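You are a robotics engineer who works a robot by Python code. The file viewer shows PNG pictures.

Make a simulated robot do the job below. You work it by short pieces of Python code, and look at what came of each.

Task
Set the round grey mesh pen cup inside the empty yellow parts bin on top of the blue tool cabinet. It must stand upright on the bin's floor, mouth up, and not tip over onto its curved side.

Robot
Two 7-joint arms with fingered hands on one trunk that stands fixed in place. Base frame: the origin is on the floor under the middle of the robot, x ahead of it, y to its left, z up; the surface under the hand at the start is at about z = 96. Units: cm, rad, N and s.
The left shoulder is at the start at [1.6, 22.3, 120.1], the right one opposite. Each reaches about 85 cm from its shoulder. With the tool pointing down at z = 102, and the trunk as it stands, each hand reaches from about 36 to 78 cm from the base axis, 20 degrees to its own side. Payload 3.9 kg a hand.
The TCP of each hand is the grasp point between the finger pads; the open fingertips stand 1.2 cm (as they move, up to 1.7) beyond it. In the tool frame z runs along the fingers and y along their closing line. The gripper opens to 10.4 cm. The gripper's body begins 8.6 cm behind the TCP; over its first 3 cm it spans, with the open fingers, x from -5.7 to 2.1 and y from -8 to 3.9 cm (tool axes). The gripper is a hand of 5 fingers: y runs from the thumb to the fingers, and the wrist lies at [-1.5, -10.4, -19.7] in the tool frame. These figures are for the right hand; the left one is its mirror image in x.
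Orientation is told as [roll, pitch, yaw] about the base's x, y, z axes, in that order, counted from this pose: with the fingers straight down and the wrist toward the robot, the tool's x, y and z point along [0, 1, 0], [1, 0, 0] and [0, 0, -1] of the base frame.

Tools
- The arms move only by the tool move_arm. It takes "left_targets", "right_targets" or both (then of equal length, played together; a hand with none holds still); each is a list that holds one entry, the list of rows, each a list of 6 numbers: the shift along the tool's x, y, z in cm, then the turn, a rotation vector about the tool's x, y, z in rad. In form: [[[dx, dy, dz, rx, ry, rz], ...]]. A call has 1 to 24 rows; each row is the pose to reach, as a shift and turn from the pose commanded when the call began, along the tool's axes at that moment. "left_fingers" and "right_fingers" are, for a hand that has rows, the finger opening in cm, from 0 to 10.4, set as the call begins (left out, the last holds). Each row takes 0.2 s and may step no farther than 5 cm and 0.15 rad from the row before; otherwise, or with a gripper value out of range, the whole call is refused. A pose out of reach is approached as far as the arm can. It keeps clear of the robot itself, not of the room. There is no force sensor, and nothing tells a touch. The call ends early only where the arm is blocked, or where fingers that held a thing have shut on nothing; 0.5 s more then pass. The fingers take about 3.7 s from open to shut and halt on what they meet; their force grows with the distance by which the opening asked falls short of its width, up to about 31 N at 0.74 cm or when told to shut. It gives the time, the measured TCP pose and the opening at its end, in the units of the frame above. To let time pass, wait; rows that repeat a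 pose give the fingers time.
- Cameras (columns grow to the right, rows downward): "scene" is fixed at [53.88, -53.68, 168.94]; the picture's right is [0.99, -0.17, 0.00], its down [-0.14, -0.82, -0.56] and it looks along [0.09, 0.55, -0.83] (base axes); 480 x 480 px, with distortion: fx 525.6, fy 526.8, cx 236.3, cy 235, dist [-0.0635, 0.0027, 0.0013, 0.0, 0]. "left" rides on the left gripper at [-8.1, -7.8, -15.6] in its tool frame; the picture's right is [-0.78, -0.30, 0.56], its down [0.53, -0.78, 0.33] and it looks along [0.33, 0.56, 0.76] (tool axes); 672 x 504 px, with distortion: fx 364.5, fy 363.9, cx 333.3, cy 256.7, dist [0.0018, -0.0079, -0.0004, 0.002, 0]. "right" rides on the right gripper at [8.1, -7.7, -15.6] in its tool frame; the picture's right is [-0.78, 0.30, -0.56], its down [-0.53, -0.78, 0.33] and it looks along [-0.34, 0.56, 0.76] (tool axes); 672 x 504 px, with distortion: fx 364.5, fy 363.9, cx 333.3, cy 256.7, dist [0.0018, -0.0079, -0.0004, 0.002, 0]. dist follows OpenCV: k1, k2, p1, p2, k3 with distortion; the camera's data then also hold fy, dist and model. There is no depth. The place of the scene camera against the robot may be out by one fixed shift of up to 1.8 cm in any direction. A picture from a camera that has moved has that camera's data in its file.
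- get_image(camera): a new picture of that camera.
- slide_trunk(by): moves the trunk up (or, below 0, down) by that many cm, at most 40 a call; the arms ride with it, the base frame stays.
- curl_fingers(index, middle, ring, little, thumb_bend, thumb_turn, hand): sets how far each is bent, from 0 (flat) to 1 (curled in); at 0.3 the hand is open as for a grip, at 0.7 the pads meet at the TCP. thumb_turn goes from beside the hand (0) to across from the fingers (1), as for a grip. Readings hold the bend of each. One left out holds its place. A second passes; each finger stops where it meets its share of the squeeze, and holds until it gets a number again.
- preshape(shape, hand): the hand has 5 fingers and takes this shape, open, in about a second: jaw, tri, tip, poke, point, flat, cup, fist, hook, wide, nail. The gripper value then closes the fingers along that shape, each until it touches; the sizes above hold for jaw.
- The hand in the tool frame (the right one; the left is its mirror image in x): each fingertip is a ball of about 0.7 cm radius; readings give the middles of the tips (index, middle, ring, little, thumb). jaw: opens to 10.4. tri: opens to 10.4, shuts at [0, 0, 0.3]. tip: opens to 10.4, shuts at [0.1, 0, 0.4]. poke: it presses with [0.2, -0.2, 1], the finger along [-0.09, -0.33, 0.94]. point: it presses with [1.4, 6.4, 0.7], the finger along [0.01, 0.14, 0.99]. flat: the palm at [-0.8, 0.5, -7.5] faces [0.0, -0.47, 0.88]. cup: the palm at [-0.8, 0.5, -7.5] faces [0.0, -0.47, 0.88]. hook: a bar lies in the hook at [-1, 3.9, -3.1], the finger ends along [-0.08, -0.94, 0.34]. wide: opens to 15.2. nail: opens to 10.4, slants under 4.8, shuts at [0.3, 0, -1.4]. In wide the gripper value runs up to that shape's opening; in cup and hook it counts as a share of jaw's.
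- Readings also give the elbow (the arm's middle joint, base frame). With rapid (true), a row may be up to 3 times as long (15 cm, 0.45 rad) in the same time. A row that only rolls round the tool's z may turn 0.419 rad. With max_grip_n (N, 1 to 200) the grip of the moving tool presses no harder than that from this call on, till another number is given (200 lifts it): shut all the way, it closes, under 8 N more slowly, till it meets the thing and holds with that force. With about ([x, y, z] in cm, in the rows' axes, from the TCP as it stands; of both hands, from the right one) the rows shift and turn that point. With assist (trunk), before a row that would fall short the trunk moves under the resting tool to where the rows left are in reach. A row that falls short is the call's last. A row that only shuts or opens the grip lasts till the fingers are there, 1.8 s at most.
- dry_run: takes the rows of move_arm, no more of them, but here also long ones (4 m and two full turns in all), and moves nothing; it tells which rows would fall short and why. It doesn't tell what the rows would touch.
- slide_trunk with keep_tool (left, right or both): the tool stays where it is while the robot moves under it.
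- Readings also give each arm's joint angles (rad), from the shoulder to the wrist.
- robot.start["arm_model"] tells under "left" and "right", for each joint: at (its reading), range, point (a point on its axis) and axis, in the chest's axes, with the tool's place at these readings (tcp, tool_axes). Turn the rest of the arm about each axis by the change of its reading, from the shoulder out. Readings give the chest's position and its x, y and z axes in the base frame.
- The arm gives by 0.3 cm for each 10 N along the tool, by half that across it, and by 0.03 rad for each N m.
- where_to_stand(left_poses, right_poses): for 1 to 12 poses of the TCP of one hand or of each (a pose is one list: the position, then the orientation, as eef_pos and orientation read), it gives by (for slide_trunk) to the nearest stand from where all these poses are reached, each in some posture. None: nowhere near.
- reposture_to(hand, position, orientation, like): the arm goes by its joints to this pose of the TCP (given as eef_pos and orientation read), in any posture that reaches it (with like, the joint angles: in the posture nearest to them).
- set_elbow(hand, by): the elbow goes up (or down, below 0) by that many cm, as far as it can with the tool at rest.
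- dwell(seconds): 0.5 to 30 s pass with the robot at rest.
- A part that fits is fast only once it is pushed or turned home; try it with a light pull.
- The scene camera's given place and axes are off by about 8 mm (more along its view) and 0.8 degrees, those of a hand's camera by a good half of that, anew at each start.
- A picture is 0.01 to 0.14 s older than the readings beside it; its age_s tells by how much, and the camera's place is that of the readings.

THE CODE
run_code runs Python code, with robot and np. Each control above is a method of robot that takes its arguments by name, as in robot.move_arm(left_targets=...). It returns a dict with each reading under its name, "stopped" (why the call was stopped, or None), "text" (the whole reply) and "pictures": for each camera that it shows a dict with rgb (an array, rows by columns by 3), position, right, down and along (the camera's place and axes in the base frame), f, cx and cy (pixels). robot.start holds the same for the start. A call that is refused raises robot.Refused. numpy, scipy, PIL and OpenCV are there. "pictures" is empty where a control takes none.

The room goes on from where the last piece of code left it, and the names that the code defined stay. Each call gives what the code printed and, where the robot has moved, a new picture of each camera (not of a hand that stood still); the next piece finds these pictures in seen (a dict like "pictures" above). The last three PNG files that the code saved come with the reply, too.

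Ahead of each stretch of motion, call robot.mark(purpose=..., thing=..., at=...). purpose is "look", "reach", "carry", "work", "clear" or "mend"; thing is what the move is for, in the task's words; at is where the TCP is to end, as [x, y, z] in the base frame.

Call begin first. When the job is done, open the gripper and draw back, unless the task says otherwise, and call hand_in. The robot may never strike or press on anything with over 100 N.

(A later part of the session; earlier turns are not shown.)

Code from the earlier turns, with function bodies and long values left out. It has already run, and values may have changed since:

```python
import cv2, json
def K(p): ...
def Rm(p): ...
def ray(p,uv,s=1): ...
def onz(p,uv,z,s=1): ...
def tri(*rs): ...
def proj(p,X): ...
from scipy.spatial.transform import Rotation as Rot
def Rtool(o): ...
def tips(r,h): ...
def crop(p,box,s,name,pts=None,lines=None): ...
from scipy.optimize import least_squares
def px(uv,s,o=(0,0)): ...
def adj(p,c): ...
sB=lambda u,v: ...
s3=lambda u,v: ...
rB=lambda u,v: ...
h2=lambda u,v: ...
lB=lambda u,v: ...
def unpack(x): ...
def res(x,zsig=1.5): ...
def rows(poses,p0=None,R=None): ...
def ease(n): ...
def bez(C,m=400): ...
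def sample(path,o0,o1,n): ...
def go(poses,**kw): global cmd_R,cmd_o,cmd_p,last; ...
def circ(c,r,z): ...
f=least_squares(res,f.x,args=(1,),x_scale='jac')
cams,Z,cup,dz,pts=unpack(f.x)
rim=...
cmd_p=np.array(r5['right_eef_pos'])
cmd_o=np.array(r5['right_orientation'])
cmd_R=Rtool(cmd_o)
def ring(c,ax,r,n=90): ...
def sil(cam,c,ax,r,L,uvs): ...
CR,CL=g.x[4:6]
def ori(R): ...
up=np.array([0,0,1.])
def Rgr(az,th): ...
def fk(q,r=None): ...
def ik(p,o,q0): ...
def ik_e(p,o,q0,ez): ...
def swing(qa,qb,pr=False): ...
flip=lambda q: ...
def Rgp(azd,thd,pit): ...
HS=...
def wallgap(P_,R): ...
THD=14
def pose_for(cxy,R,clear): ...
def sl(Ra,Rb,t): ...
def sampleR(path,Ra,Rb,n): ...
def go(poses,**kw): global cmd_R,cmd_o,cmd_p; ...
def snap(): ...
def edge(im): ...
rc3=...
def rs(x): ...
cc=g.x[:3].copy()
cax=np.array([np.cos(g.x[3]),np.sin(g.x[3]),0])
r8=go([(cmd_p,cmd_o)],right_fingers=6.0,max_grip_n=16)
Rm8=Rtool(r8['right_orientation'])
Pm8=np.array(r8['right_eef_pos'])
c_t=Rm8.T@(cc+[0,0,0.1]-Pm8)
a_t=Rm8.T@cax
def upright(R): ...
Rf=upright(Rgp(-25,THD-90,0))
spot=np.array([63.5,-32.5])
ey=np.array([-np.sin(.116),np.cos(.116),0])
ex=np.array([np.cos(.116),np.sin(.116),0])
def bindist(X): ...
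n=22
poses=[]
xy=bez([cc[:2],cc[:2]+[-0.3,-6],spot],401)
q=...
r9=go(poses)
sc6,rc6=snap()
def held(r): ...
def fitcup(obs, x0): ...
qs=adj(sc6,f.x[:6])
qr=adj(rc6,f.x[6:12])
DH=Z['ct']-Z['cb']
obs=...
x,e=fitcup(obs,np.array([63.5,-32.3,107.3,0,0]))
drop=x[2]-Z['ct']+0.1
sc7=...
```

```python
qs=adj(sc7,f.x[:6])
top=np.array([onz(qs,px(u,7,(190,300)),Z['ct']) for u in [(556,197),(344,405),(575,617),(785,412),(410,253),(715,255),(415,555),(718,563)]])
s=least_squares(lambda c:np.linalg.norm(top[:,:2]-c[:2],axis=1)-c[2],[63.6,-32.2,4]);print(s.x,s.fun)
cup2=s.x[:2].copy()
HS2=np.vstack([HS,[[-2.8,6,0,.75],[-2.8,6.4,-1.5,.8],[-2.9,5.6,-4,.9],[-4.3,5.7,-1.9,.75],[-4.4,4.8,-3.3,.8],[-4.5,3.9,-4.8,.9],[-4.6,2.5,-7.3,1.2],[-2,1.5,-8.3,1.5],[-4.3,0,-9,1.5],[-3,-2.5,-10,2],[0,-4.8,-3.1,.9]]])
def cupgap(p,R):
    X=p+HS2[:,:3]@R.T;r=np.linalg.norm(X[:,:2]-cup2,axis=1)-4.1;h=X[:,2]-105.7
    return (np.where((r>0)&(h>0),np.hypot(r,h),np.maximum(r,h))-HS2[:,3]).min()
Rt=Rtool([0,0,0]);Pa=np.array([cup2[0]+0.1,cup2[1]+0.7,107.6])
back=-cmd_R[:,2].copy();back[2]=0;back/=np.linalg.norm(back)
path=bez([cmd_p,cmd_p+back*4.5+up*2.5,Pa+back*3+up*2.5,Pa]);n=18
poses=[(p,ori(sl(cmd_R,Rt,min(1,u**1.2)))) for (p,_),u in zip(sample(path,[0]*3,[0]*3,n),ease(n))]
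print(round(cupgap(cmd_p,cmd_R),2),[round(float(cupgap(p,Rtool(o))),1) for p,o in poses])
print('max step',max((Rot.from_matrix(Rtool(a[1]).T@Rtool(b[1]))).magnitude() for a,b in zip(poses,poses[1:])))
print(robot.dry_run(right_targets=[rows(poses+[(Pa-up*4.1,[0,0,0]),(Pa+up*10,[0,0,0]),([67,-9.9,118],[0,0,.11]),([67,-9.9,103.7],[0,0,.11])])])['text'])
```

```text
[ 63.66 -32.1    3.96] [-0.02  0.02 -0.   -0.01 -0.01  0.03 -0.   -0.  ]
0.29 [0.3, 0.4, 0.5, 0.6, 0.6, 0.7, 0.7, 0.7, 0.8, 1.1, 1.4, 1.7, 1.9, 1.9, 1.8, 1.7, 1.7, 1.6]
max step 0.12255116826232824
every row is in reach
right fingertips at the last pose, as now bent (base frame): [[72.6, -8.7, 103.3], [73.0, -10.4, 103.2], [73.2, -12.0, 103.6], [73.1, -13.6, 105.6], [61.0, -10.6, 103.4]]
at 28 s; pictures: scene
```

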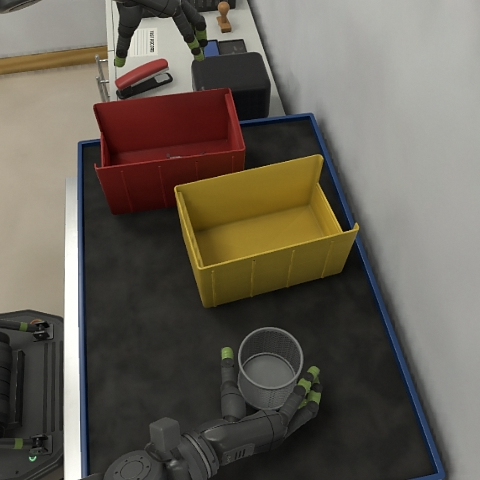

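```python
path=bez([cmd_p,cmd_p+back*6+up*2.5,Pa+back*4+up*2.5,Pa])
poses=[(p,ori(sl(cmd_R,Rt,min(1,u**1.3)))) for (p,_),u in zip(sample(path,[0]*3,[0]*3,n),ease(n))]
print([round(float(cupgap(p,Rtool(o))),1) for p,o in poses])
d=robot.dry_run(right_targets=[rows(poses)])['text'];print(d)
if 'every row is in reach' in d:
    robot.mark(purpose='reach',thing='round grey mesh pen cup',at=[float(Pa[0]),float(Pa[1]),103.5])
    r12=go(poses)
    sc8,rc8=snap()
    L_=[circ(cup2,3.97,Z['ct']),circ(cup2,3.97,Z['cb'])]
    crop(adj(rc8,f.x[6:12]),(170,200,450,490),4,'a.png',lines=L_,pts=tips(last,'right'))
    crop(adj(sc8,f.x[:6]),(190,280,360,420),6,'b.png',lines=L_,pts=tips(last,'right'))
```

```text
[0.3, 0.5, 0.5, 0.6, 0.8, 0.9, 1.0, 1.1, 1.1, 1.4, 1.7, 1.8, 1.9, 1.9, 1.8, 1.7, 1.7, 1.6]
every row is in reach
right fingertips at the last pose, as now bent (base frame): [[69.5, -30.8, 107.2], [69.7, -32.5, 107.1], [69.8, -34.2, 107.5], [69.5, -35.7, 109.5], [57.8, -31.4, 107.3]]
stopped None t 34.2 cmd [ 63.76 -31.4  107.6 ]
right_eef_pos [63.68, -31.49, 107.58]
right_orientation [0.006, 0.0, 0.003]
right_gripper_width 9.82
right_shape jaw
right_bend [0.31, 0.3, 0.3, 0.31, 0.33, 0.97]
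right_fingertips [[0.65, 5.62, 0.29], [-1.05, 5.9, 0.45], [-2.76, 6.05, -0.01], [-4.23, 5.77, -1.96], [0.04, -5.94, 0.17]]
right_joint angles [1.511, 0.784, -1.182, 1.281, -2.007, 1.283, -2.683]
right_elbow [26.21, -44.19, 118.89]
right joints allow a turn about the tool's z of [1.745, -0.175]
chest position [-2.16, -0.18, 120.24]
at 35 s; pictures: scene, right, a.png, b.png
```

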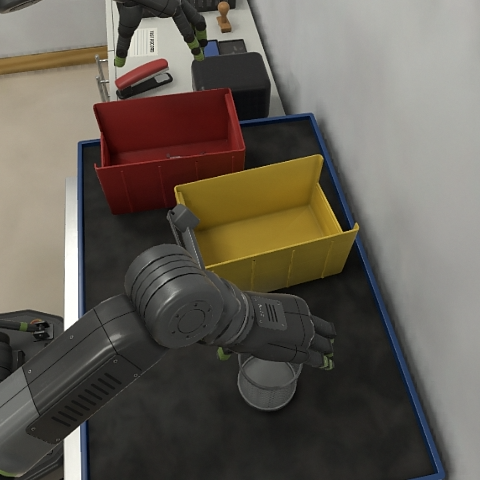

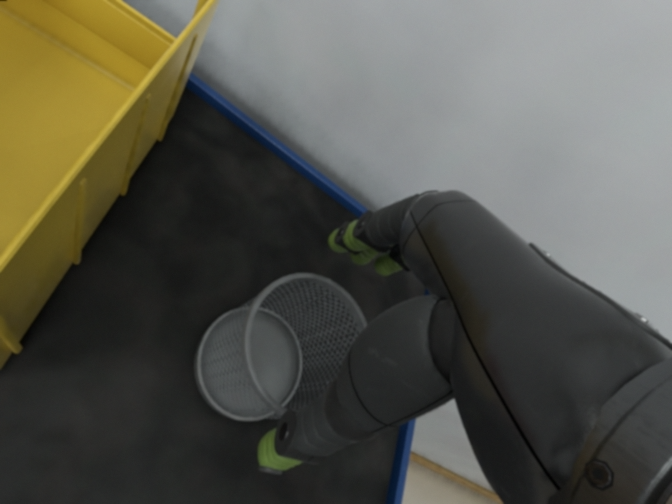

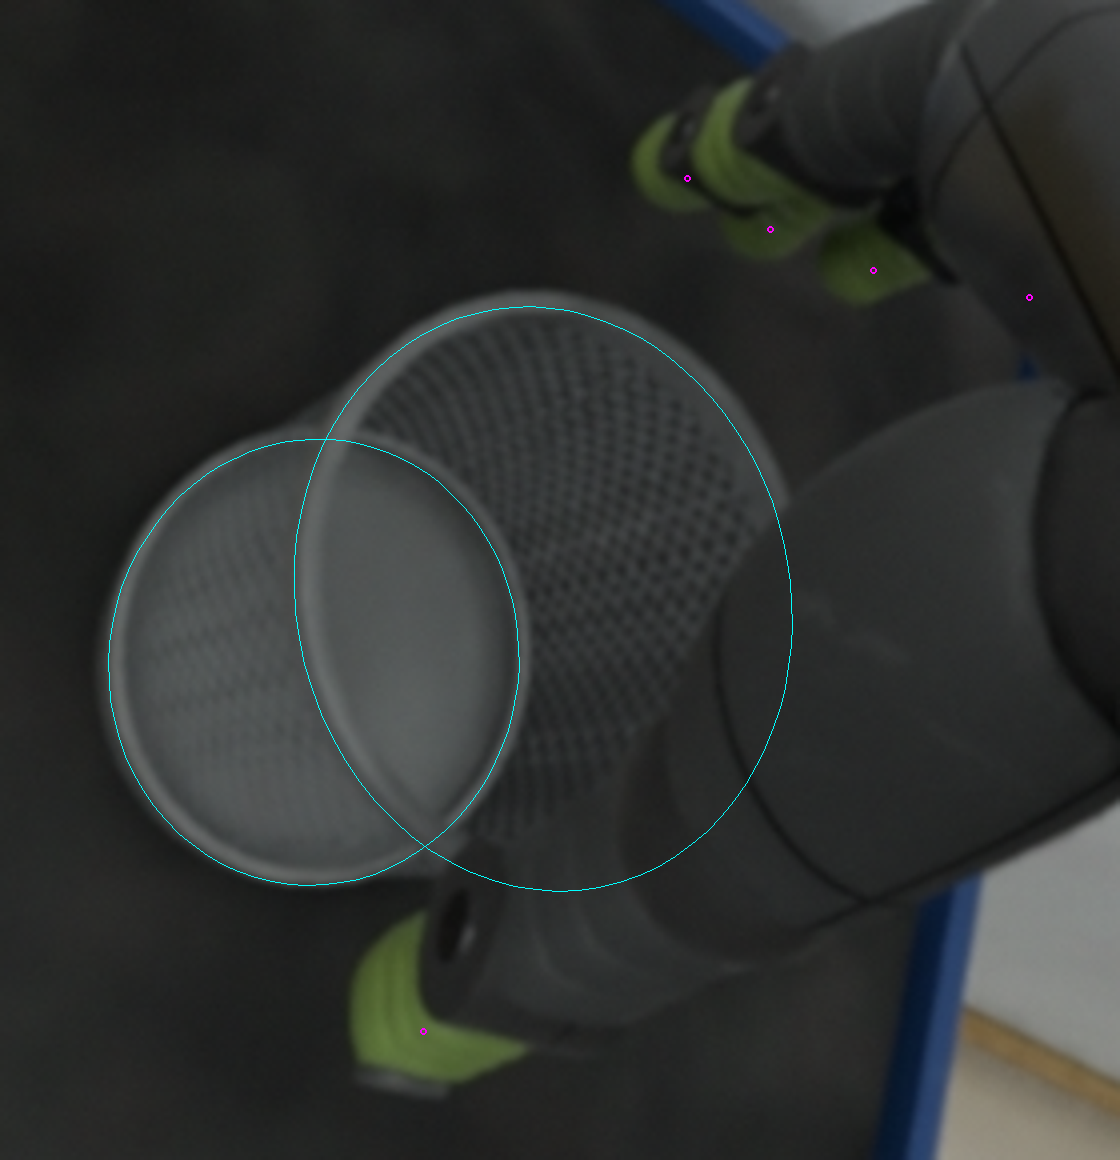

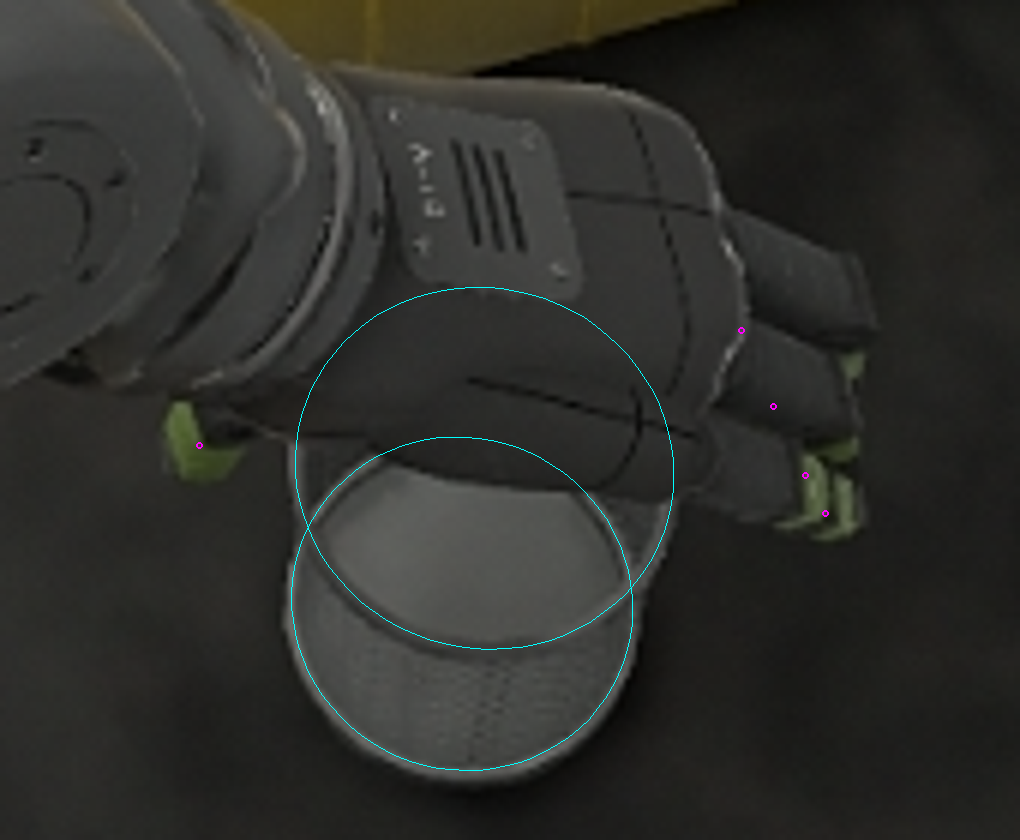

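```python
G=np.array([63.9,-31.48,103.55])
robot.mark(purpose='reach',thing='round grey mesh pen cup',at=[float(v) for v in G])
r13=go(sample(bez([cmd_p,G]),[0,0,0],[0,0,0],5))
sc9,rc9=snap()
if r13['stopped'] is None:
    r14=go([(G,[0,0,0])],right_fingers=5.6,max_grip_n=18)
    sc10,rc10=snap()
    cup2=np.array([63.66,-32.25]);L_=[circ(cup2,3.97,Z['ct']),circ(cup2,3.97,Z['cb'])]
    crop(adj(rc10,f.x[6:12]),(170,200,450,490),4,'a.png',lines=L_,pts=tips(last,'right'))
    crop(adj(sc10,f.x[:6]),(190,280,360,420),6,'b.png',lines=L_,pts=tips(last,'right'))
    print(np.linalg.norm(tips(last,'right')[:,:2]-cup2,axis=1))
```

```text
stopped None t 37.2 cmd [ 63.9  -31.48 103.55]
right_eef_pos [63.95, -31.67, 103.5]
right_orientation [-0.003, 0.001, 0.002]
right_gripper_width 9.82
right_shape jaw
right_bend [0.31, 0.3, 0.3, 0.31, 0.33, 0.97]
right_fingertips [[0.65, 5.62, 0.29], [-1.05, 5.9, 0.45], [-2.76, 6.05, -0.01], [-4.23, 5.77, -1.96], [0.04, -5.94, 0.17]]
right_joint angles [1.443, 0.791, -1.203, 1.288, -2.037, 1.21, -2.665]
right_elbow [25.68, -44.2, 117.29]
right joints allow a turn about the tool's z of [1.745, -0.175]
chest position [-2.16, -0.18, 120.24]
stopped None t 39.3 cmd [ 63.9  -31.48 103.55]
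right_eef_pos [63.96, -31.64, 103.5]
right_orientation [-0.001, 0.001, 0.002]
right_gripper_width 7.02
right_shape jaw
right_bend [0.42, 0.4, 0.43, 0.45, 0.46, 0.99]
right_fingertips [[0.62, 4.25, 0.39], [-1.07, 4.58, 0.42], [-2.72, 4.33, 0.02], [-4.25, 4.19, -1.16], [0.04, -4.04, 0.3]]
right_joint angles [1.442, 0.791, -1.203, 1.288, -2.037, 1.21, -2.663]
right_elbow [25.68, -44.2, 117.29]
right joints allow a turn about the tool's z of [1.745, -0.175]
chest position [-2.15, -0.18, 120.24]
[4.71 4.9  5.09 5.78 3.8 ]
at 39 s; pictures: scene, right, a.png, b.png
```

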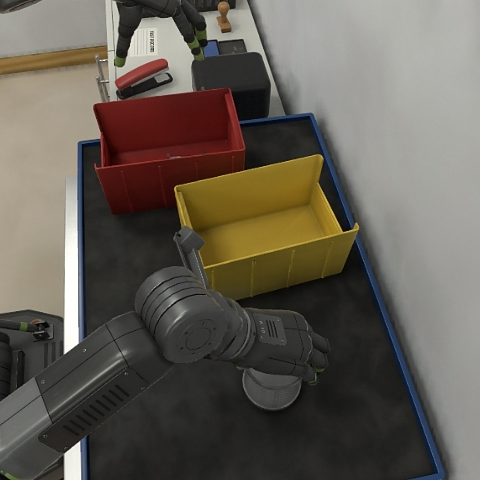

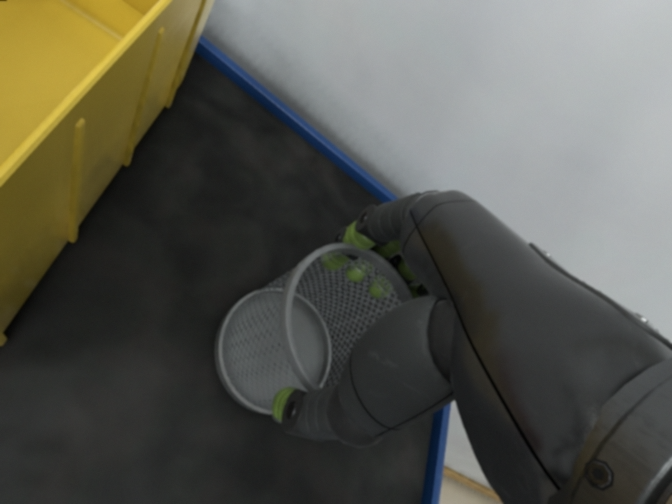

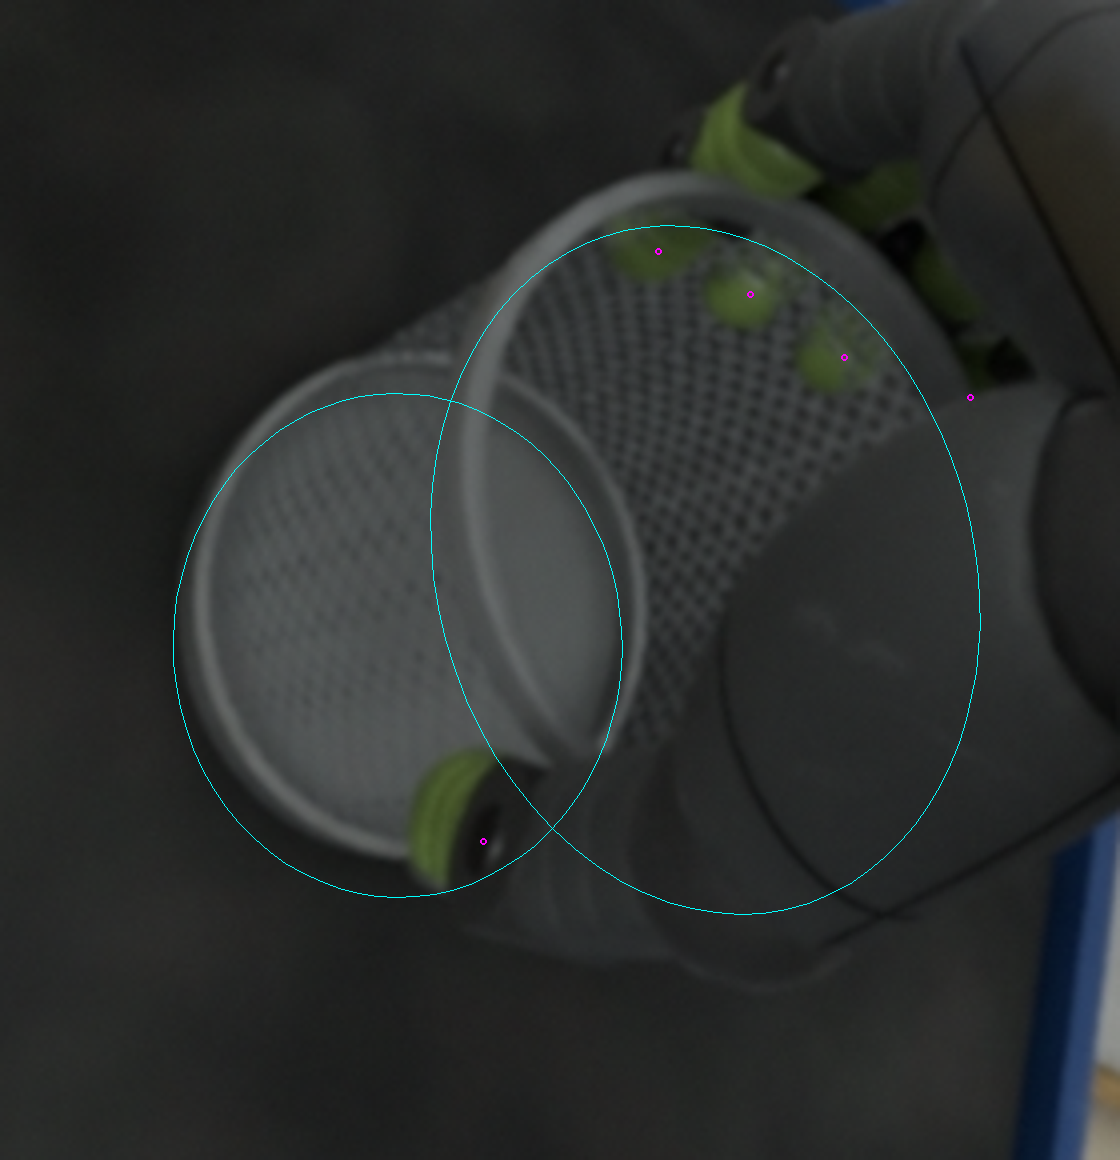

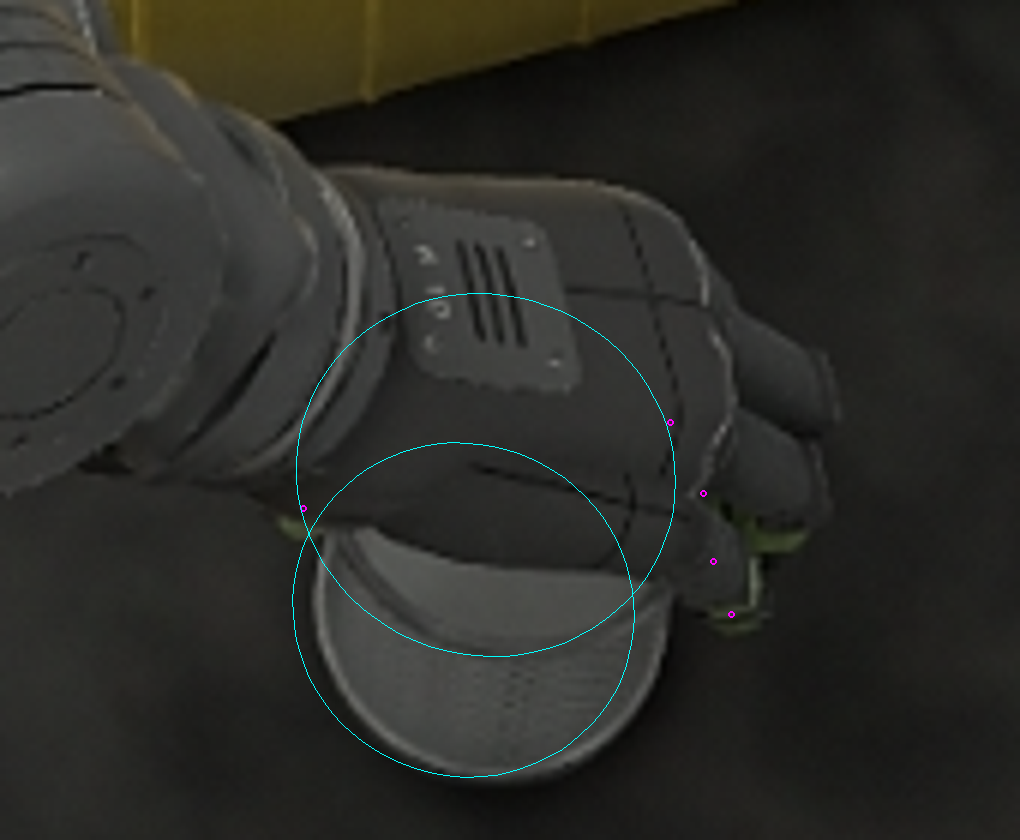

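```python
robot.mark(purpose='carry',thing='round grey mesh pen cup',at=[67.0,-9.9,103.8])
r15=go(sample(bez([cmd_p,cmd_p+[0,0.1,4]]),[0,0,0],[0,0,0],6))
sc11,rc11=snap()
def flow(a,b,box):
    x0,y0,x1,y1=box;A=cv2.cvtColor(a['rgb'],cv2.COLOR_RGB2GRAY).astype(np.float32);B=cv2.cvtColor(b['rgb'],cv2.COLOR_RGB2GRAY).astype(np.float32)
    m=cv2.matchTemplate(cv2.resize(B[y0-8:y1+8,x0-8:x1+8],None,fx=5,fy=5,interpolation=cv2.INTER_CUBIC),cv2.resize(A[y0:y1,x0:x1],None,fx=5,fy=5,interpolation=cv2.INTER_CUBIC),cv2.TM_CCOEFF_NORMED)
    _,v,_,l=cv2.minMaxLoc(m);return (np.array(l)/5-8),round(v,2)
BX=[(282,243,335,320),(215,340,270,415),(295,295,340,370)]
print([flow(rc10,rc11,b) for b in BX])
crop(adj(rc11,f.x[6:12]),(170,200,450,490),4,'a.png',pts=tips(last,'right'))
```

```text
stopped None t 40.9 cmd [ 63.9  -31.38 107.55]
right_eef_pos [63.87, -31.5, 107.53]
right_orientation [-0.001, 0.001, 0.004]
right_gripper_width 7.02
right_shape jaw
right_bend [0.42, 0.4, 0.43, 0.45, 0.46, 0.99]
right_fingertips [[0.62, 4.25, 0.39], [-1.07, 4.58, 0.42], [-2.87, 4.16, -0.04], [-4.28, 4.22, -1.25], [0.04, -4.04, 0.3]]
right_joint angles [1.515, 0.777, -1.187, 1.269, -2.009, 1.283, -2.688]
right_elbow [26.29, -43.71, 118.67]
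right joints allow a turn about the tool's z of [1.745, -0.175]
chest position [-2.13, -0.18, 120.24]
[(array([0. , 0.2]), 0.99), (array([-0.2,  0.4]), 0.99), (array([0., 0.]), 0.99)]
at 41 s; pictures: scene, right, a.png
```

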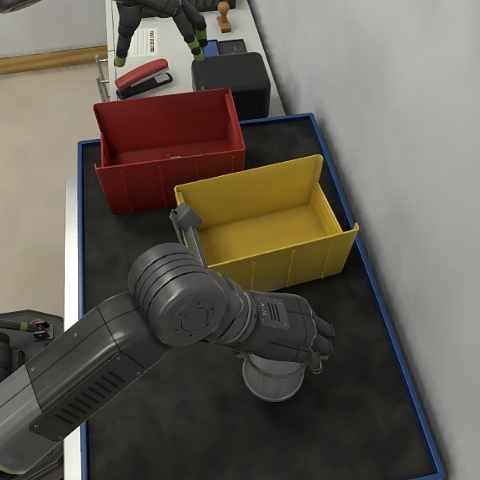

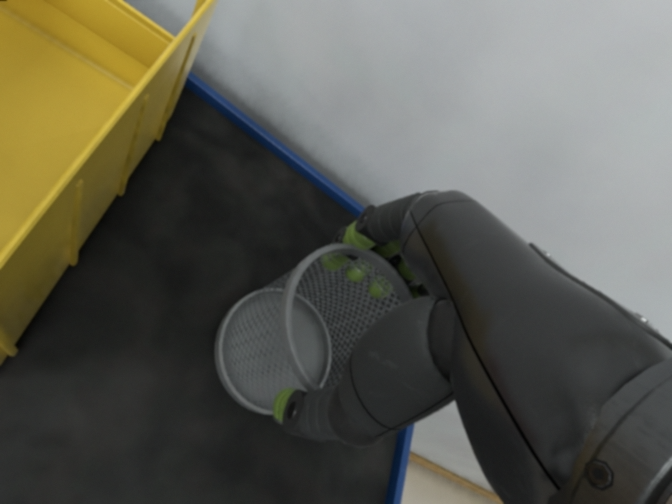

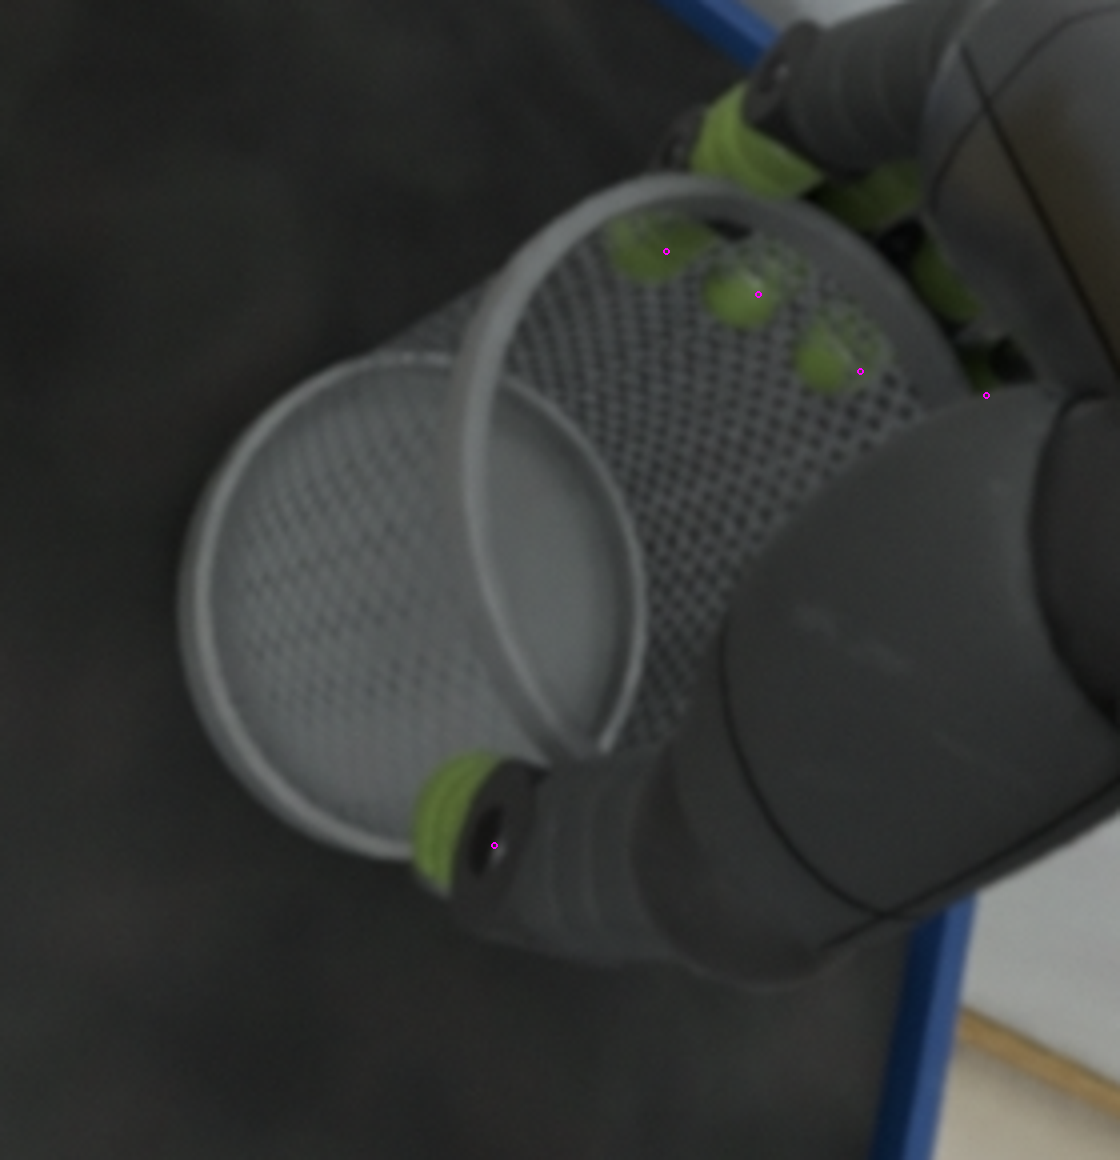

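```python
A=[66.9,-9.95,117.3];yaw=0.11
poses=sample(bez([cmd_p,[64,-31.4,119.5],[64.8,-30,121],[66.4,-16,119.5],A]),cmd_o,[0,0,yaw],24)
print([round(float(bindist(circ(p[:2]+[0.3,-0.8],4.15,p[2]-7.55)).min()),1) for p,o in poses])
d=robot.dry_run(right_targets=[rows(poses)])['text'];print(d)
if 'every row is in reach' in d:
    robot.mark(purpose='carry',thing='round grey mesh pen cup',at=[66.9,-9.95,103.8])
    r16=go(poses)
    sc12,rc12=snap();lc12=robot.get_image(camera='left')['pictures']['left']
    print([flow(rc11,rc12,b) for b in BX])
    crop(adj(rc12,f.x[6:12]),(0,0,672,504),2,'a.png',lines=[rim])
    crop(adj(lc12,f.x[12:18]),(0,0,672,504),1,'b.png')
```

```text
[9.0, 9.0, 9.0, 8.9, 8.9, 8.8, 8.6, 8.2, 7.5, 6.5, 5.4, 4.4, 3.7, 3.5, 3.4, 3.2, 2.9, 2.7, 2.4, 2.1, 1.9, 1.6, 1.5, 1.4]
every row is in reach
right fingertips at the last pose, as now bent (base frame): [[71.1, -8.9, 116.8], [71.6, -10.5, 116.8], [71.4, -12.3, 117.2], [71.5, -13.8, 118.5], [62.9, -10.3, 116.9]]
stopped None t 46.2 cmd [ 66.9   -9.95 117.3 ]
right_eef_pos [66.84, -9.94, 117.29]
right_orientation [-0.002, 0.0, 0.107]
right_gripper_width 7.02
right_shape jaw
right_bend [0.42, 0.4, 0.43, 0.45, 0.46, 0.99]
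right_fingertips [[0.62, 4.25, 0.39], [-1.07, 4.58, 0.42], [-2.89, 4.3, -0.05], [-4.28, 4.22, -1.25], [-0.01, -4.03, 0.33]]
right_joint angles [1.754, 0.255, -1.241, 0.932, -2.009, 1.405, -2.604]
right_elbow [33.2, -28.62, 125.99]
right joints allow a turn about the tool's z of [0.873, -0.175]
chest position [-2.15, -0.08, 120.1]
[(array([-0.2, -2.4]), 0.21), (array([ 8., -8.]), -0.32), (array([-8.,  8.]), 0.33)]
at 46 s; pictures: scene, right, a.png, b.png
```

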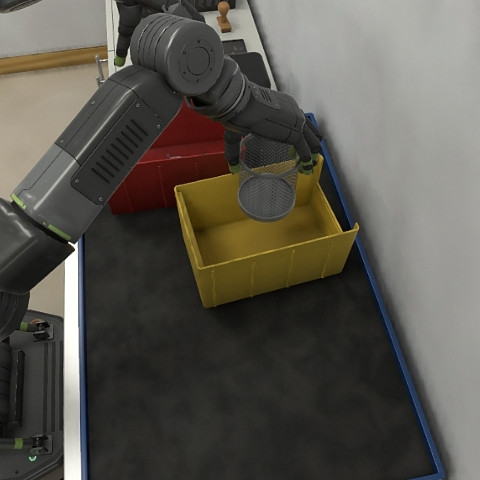

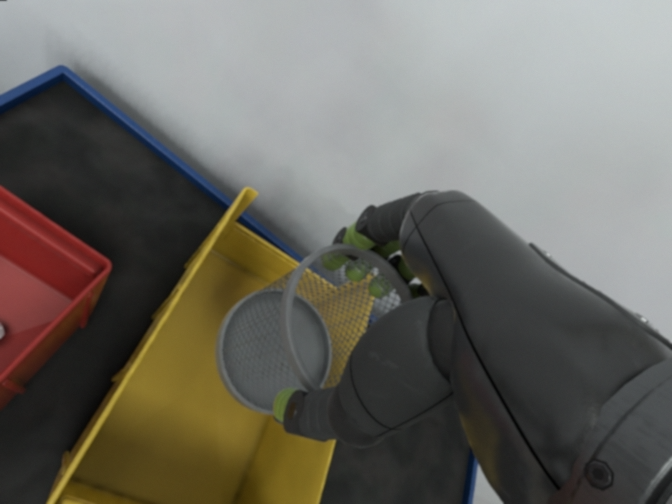

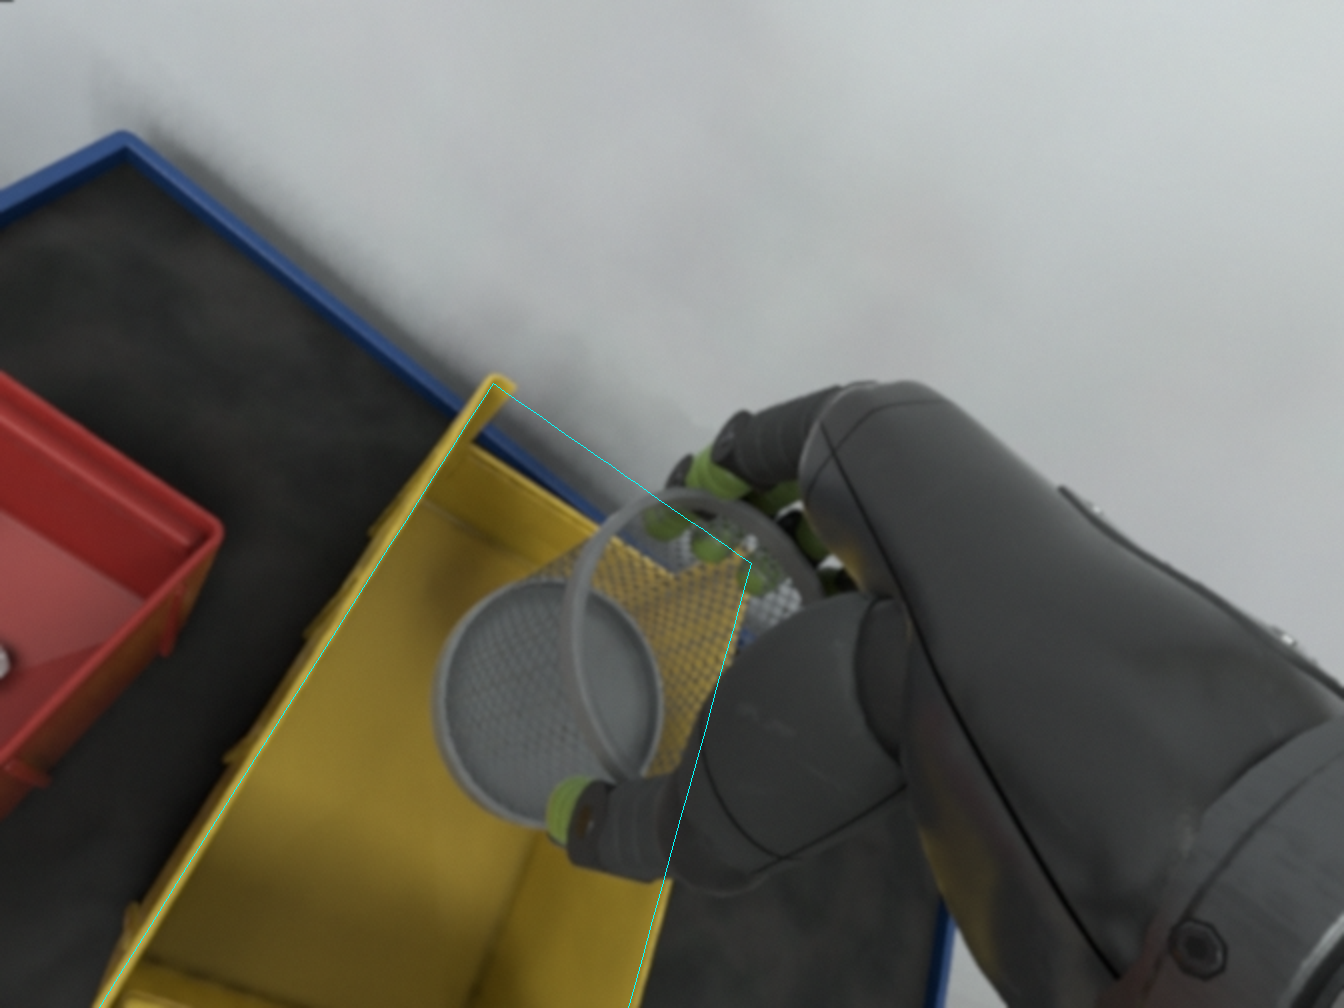

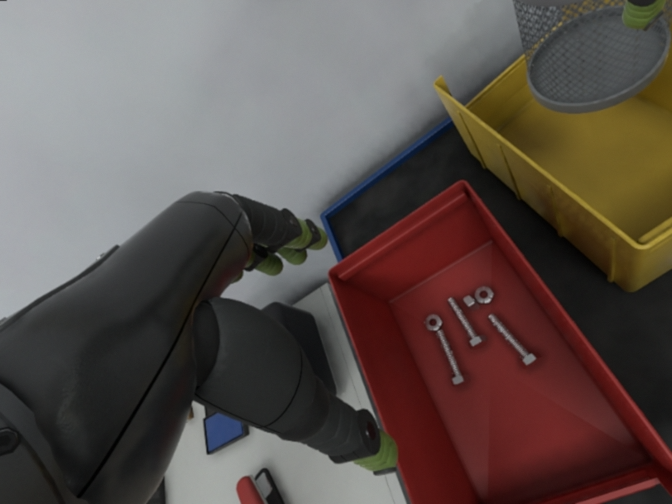

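```python
F1=tri(ray(cams['s'],sB(868,358)),ray(adj(rc12,f.x[6:12]),h2(425,497)),ray(adj(rc3,f.x[6:12]),(163,90)))
print('floor corner',F1,'mat (rib feet)',Z['bot'])
T=np.array([66.9,-9.95,103.85])
if abs(F1[0][2]-96.6)<0.7:
    robot.mark(purpose='carry',thing='round grey mesh pen cup',at=[float(v) for v in T])
    t=np.arange(1,15)/14;u=1-(1-t)**3*(1+3*t)
    r17=go([(cmd_p+(T-cmd_p)*k,[0,0,yaw]) for k in u])
    sc13,rc13=snap();lc13=robot.get_image(camera='left')['pictures']['left']
    crop(rc12,(170,200,450,490),3,'a.png');crop(rc13,(170,200,450,490),3,'b.png');crop(lc13,(420,0,672,310),3,'c.png')
```

```text
floor corner (array([77.12, -3.22, 96.81]), [0.08, 0.28, 0.22]) mat (rib feet) 96.48499420460519
stopped None t 49.3 cmd [ 66.9   -9.95 103.85]
right_eef_pos [66.84, -9.91, 103.81]
right_orientation [0.0, -0.002, 0.107]
right_gripper_width 7.02
right_shape jaw
right_bend [0.42, 0.4, 0.43, 0.45, 0.46, 1.0]
right_fingertips [[0.62, 4.25, 0.39], [-1.07, 4.58, 0.42], [-2.72, 4.3, 0.02], [-4.28, 4.22, -1.25], [-0.01, -4.03, 0.33]]
right_joint angles [1.538, 0.34, -1.332, 1.11, -2.114, 1.225, -2.464]
right_elbow [33.26, -31.22, 118.96]
right joints allow a turn about the tool's z of [1.222, -0.349]
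chest position [-2.17, -0.1, 120.1]
at 49 s; pictures: scene, right, a.png, b.png, c.png
```

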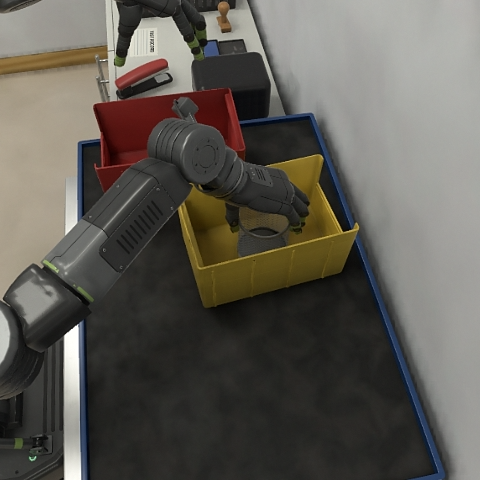

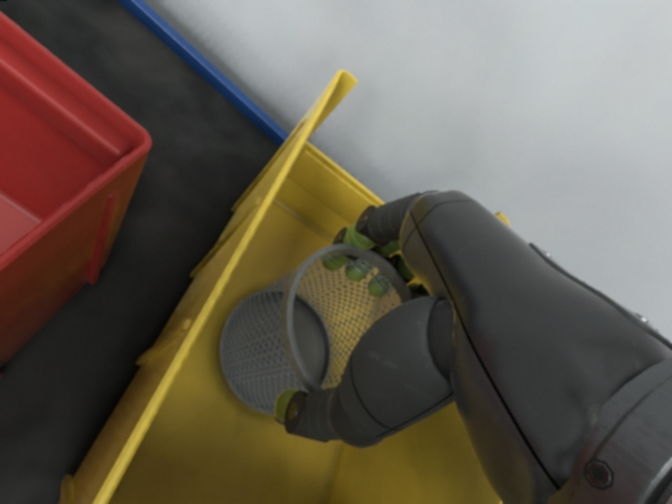

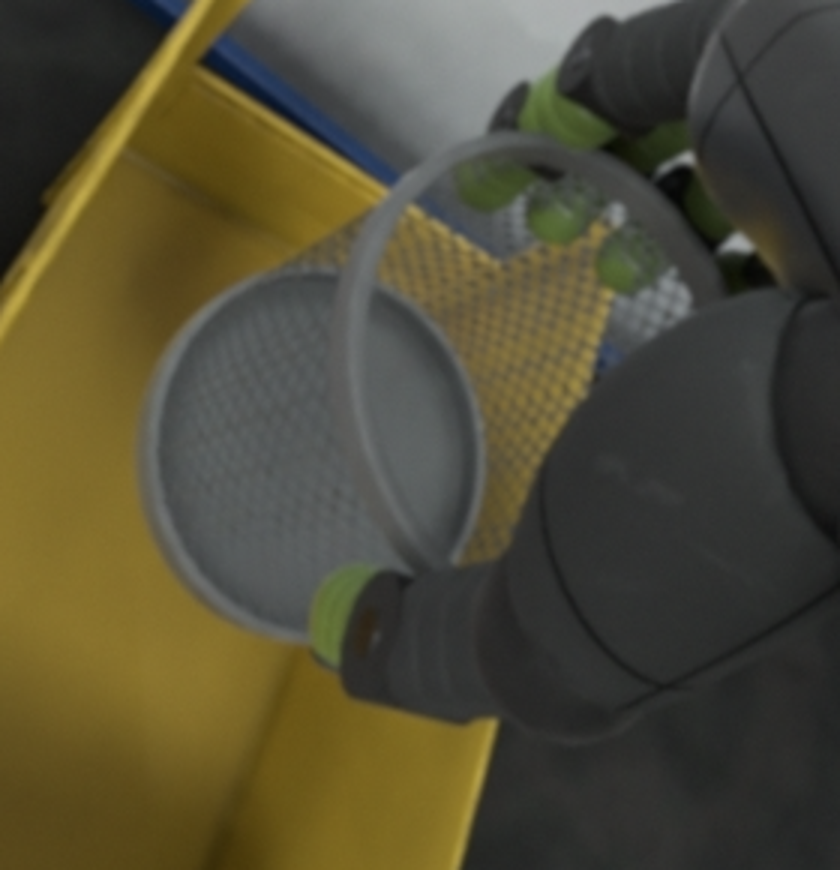

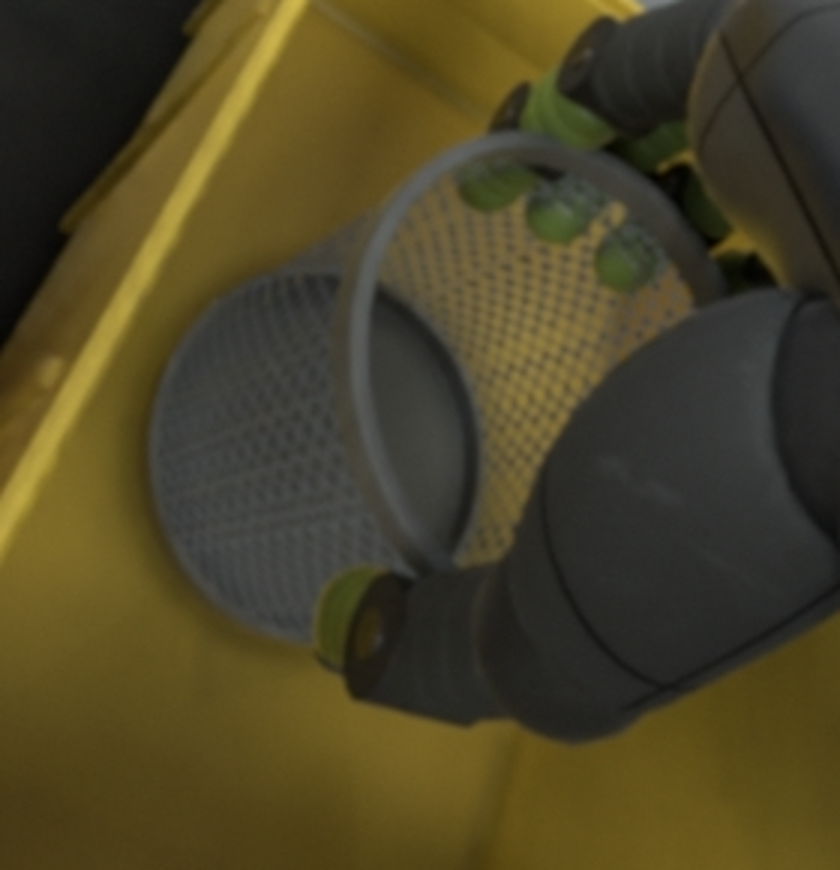

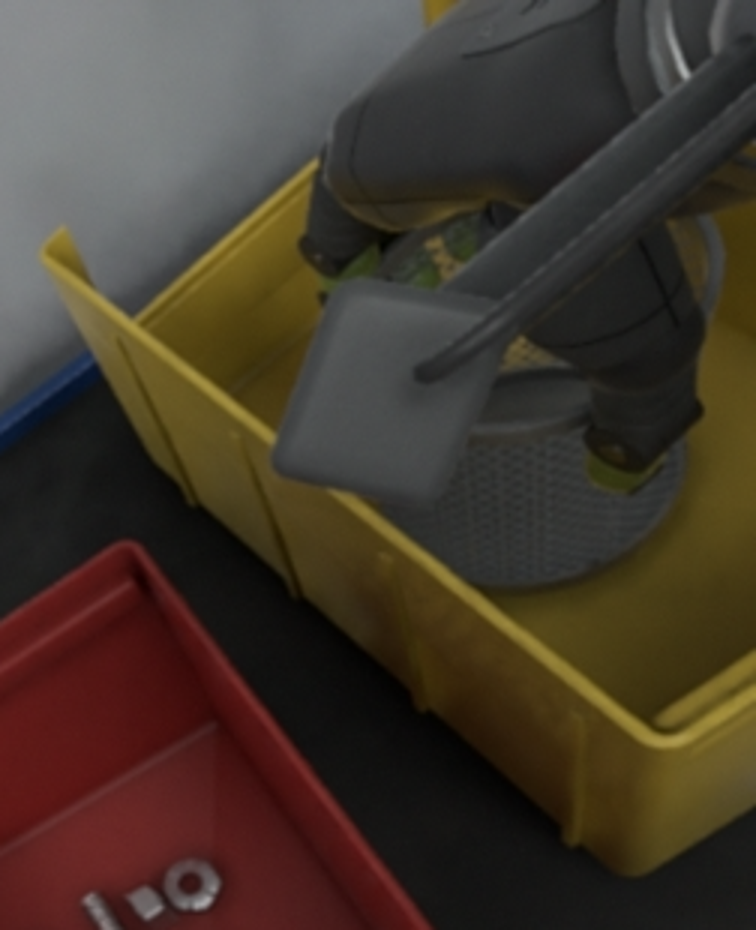

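```python
E=np.array([56,-27,120.])
robot.mark(purpose='clear',thing='round grey mesh pen cup',at=[float(v) for v in E])
r18=go([(cmd_p,cmd_o)],right_fingers=10.0)
sc14,rc14=snap();crop(rc14,(170,200,450,490),3,'a.png')
if r18['stopped'] is None and r18['right_gripper_width']>9.2:
    p1=cmd_p+up*6.5
    path=np.vstack([bez([cmd_p,p1])[:-1],bez([p1,p1+up*7,p1+[-3,-5,9.5],E])])
    poses=sample(path,cmd_o,[0,0,0],16)
    print([p.round(1).tolist() for p,o in poses[:9]])
    d=robot.dry_run(right_targets=[rows(poses)])['text'];print(d)
    if 'every row is in reach' in d: r19=go(poses)
sc15,rc15=snap();lc15=robot.get_image(camera='left')['pictures']['left']
crop(sc15,(165,145,370,315),6,'b.png');crop(lc15,(420,0,672,310),4,'c.png')
```

```text
stopped None t 50.7 cmd [ 66.9   -9.95 103.85]
right_eef_pos [66.82, -9.89, 103.77]
right_orientation [0.0, 0.0, 0.107]
right_gripper_width 9.92
right_shape jaw
right_bend [0.32, 0.31, 0.32, 0.34, 0.31, 0.97]
right_fingertips [[0.62, 5.74, 0.28], [-1.07, 5.68, 0.39], [-2.82, 5.78, 0.09], [-4.16, 5.44, -1.72], [0.01, -5.82, 0.17]]
right_joint angles [1.538, 0.34, -1.332, 1.11, -2.114, 1.225, -2.463]
right_elbow [33.26, -31.22, 118.96]
right joints allow a turn about the tool's z of [1.222, -0.349]
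chest position [-2.17, -0.09, 120.1]
[[66.9, -10.0, 104.2], [66.9, -10.0, 105.2], [66.9, -10.0, 106.8], [66.9, -10.0, 108.8], [66.9, -10.0, 111.2], [66.6, -10.5, 113.8], [65.7, -11.9, 116.1], [64.4, -13.9, 117.7], [62.9, -16.3, 118.7]]
every row is in reach
right fingertips at the last pose, as now bent (base frame): [[61.7, -26.4, 119.6], [61.7, -28.1, 119.5], [61.8, -29.8, 119.8], [61.4, -31.2, 121.6], [50.2, -27.0, 119.7]]
stopped None t 54.4 cmd [ 56. -27. 120.]
right_eef_pos [56.05, -27.08, 119.96]
right_orientation [0.001, -0.003, 0.004]
right_gripper_width 9.92
right_shape jaw
right_bend [0.32, 0.31, 0.32, 0.34, 0.31, 0.97]
right_fingertips [[0.62, 5.74, 0.28], [-1.07, 5.68, 0.39], [-2.82, 5.78, 0.09], [-4.16, 5.44, -1.72], [0.01, -5.82, 0.17]]
right_joint angles [1.733, 0.82, -1.15, 1.532, -1.908, 1.587, -2.51]
right_elbow [24.94, -44.98, 124.33]
right joints allow a turn about the tool's z of [1.92, -0.349]
chest position [-2.13, -0.08, 120.36]
at 54 s; pictures: scene, right, a.png, b.png, c.png
```

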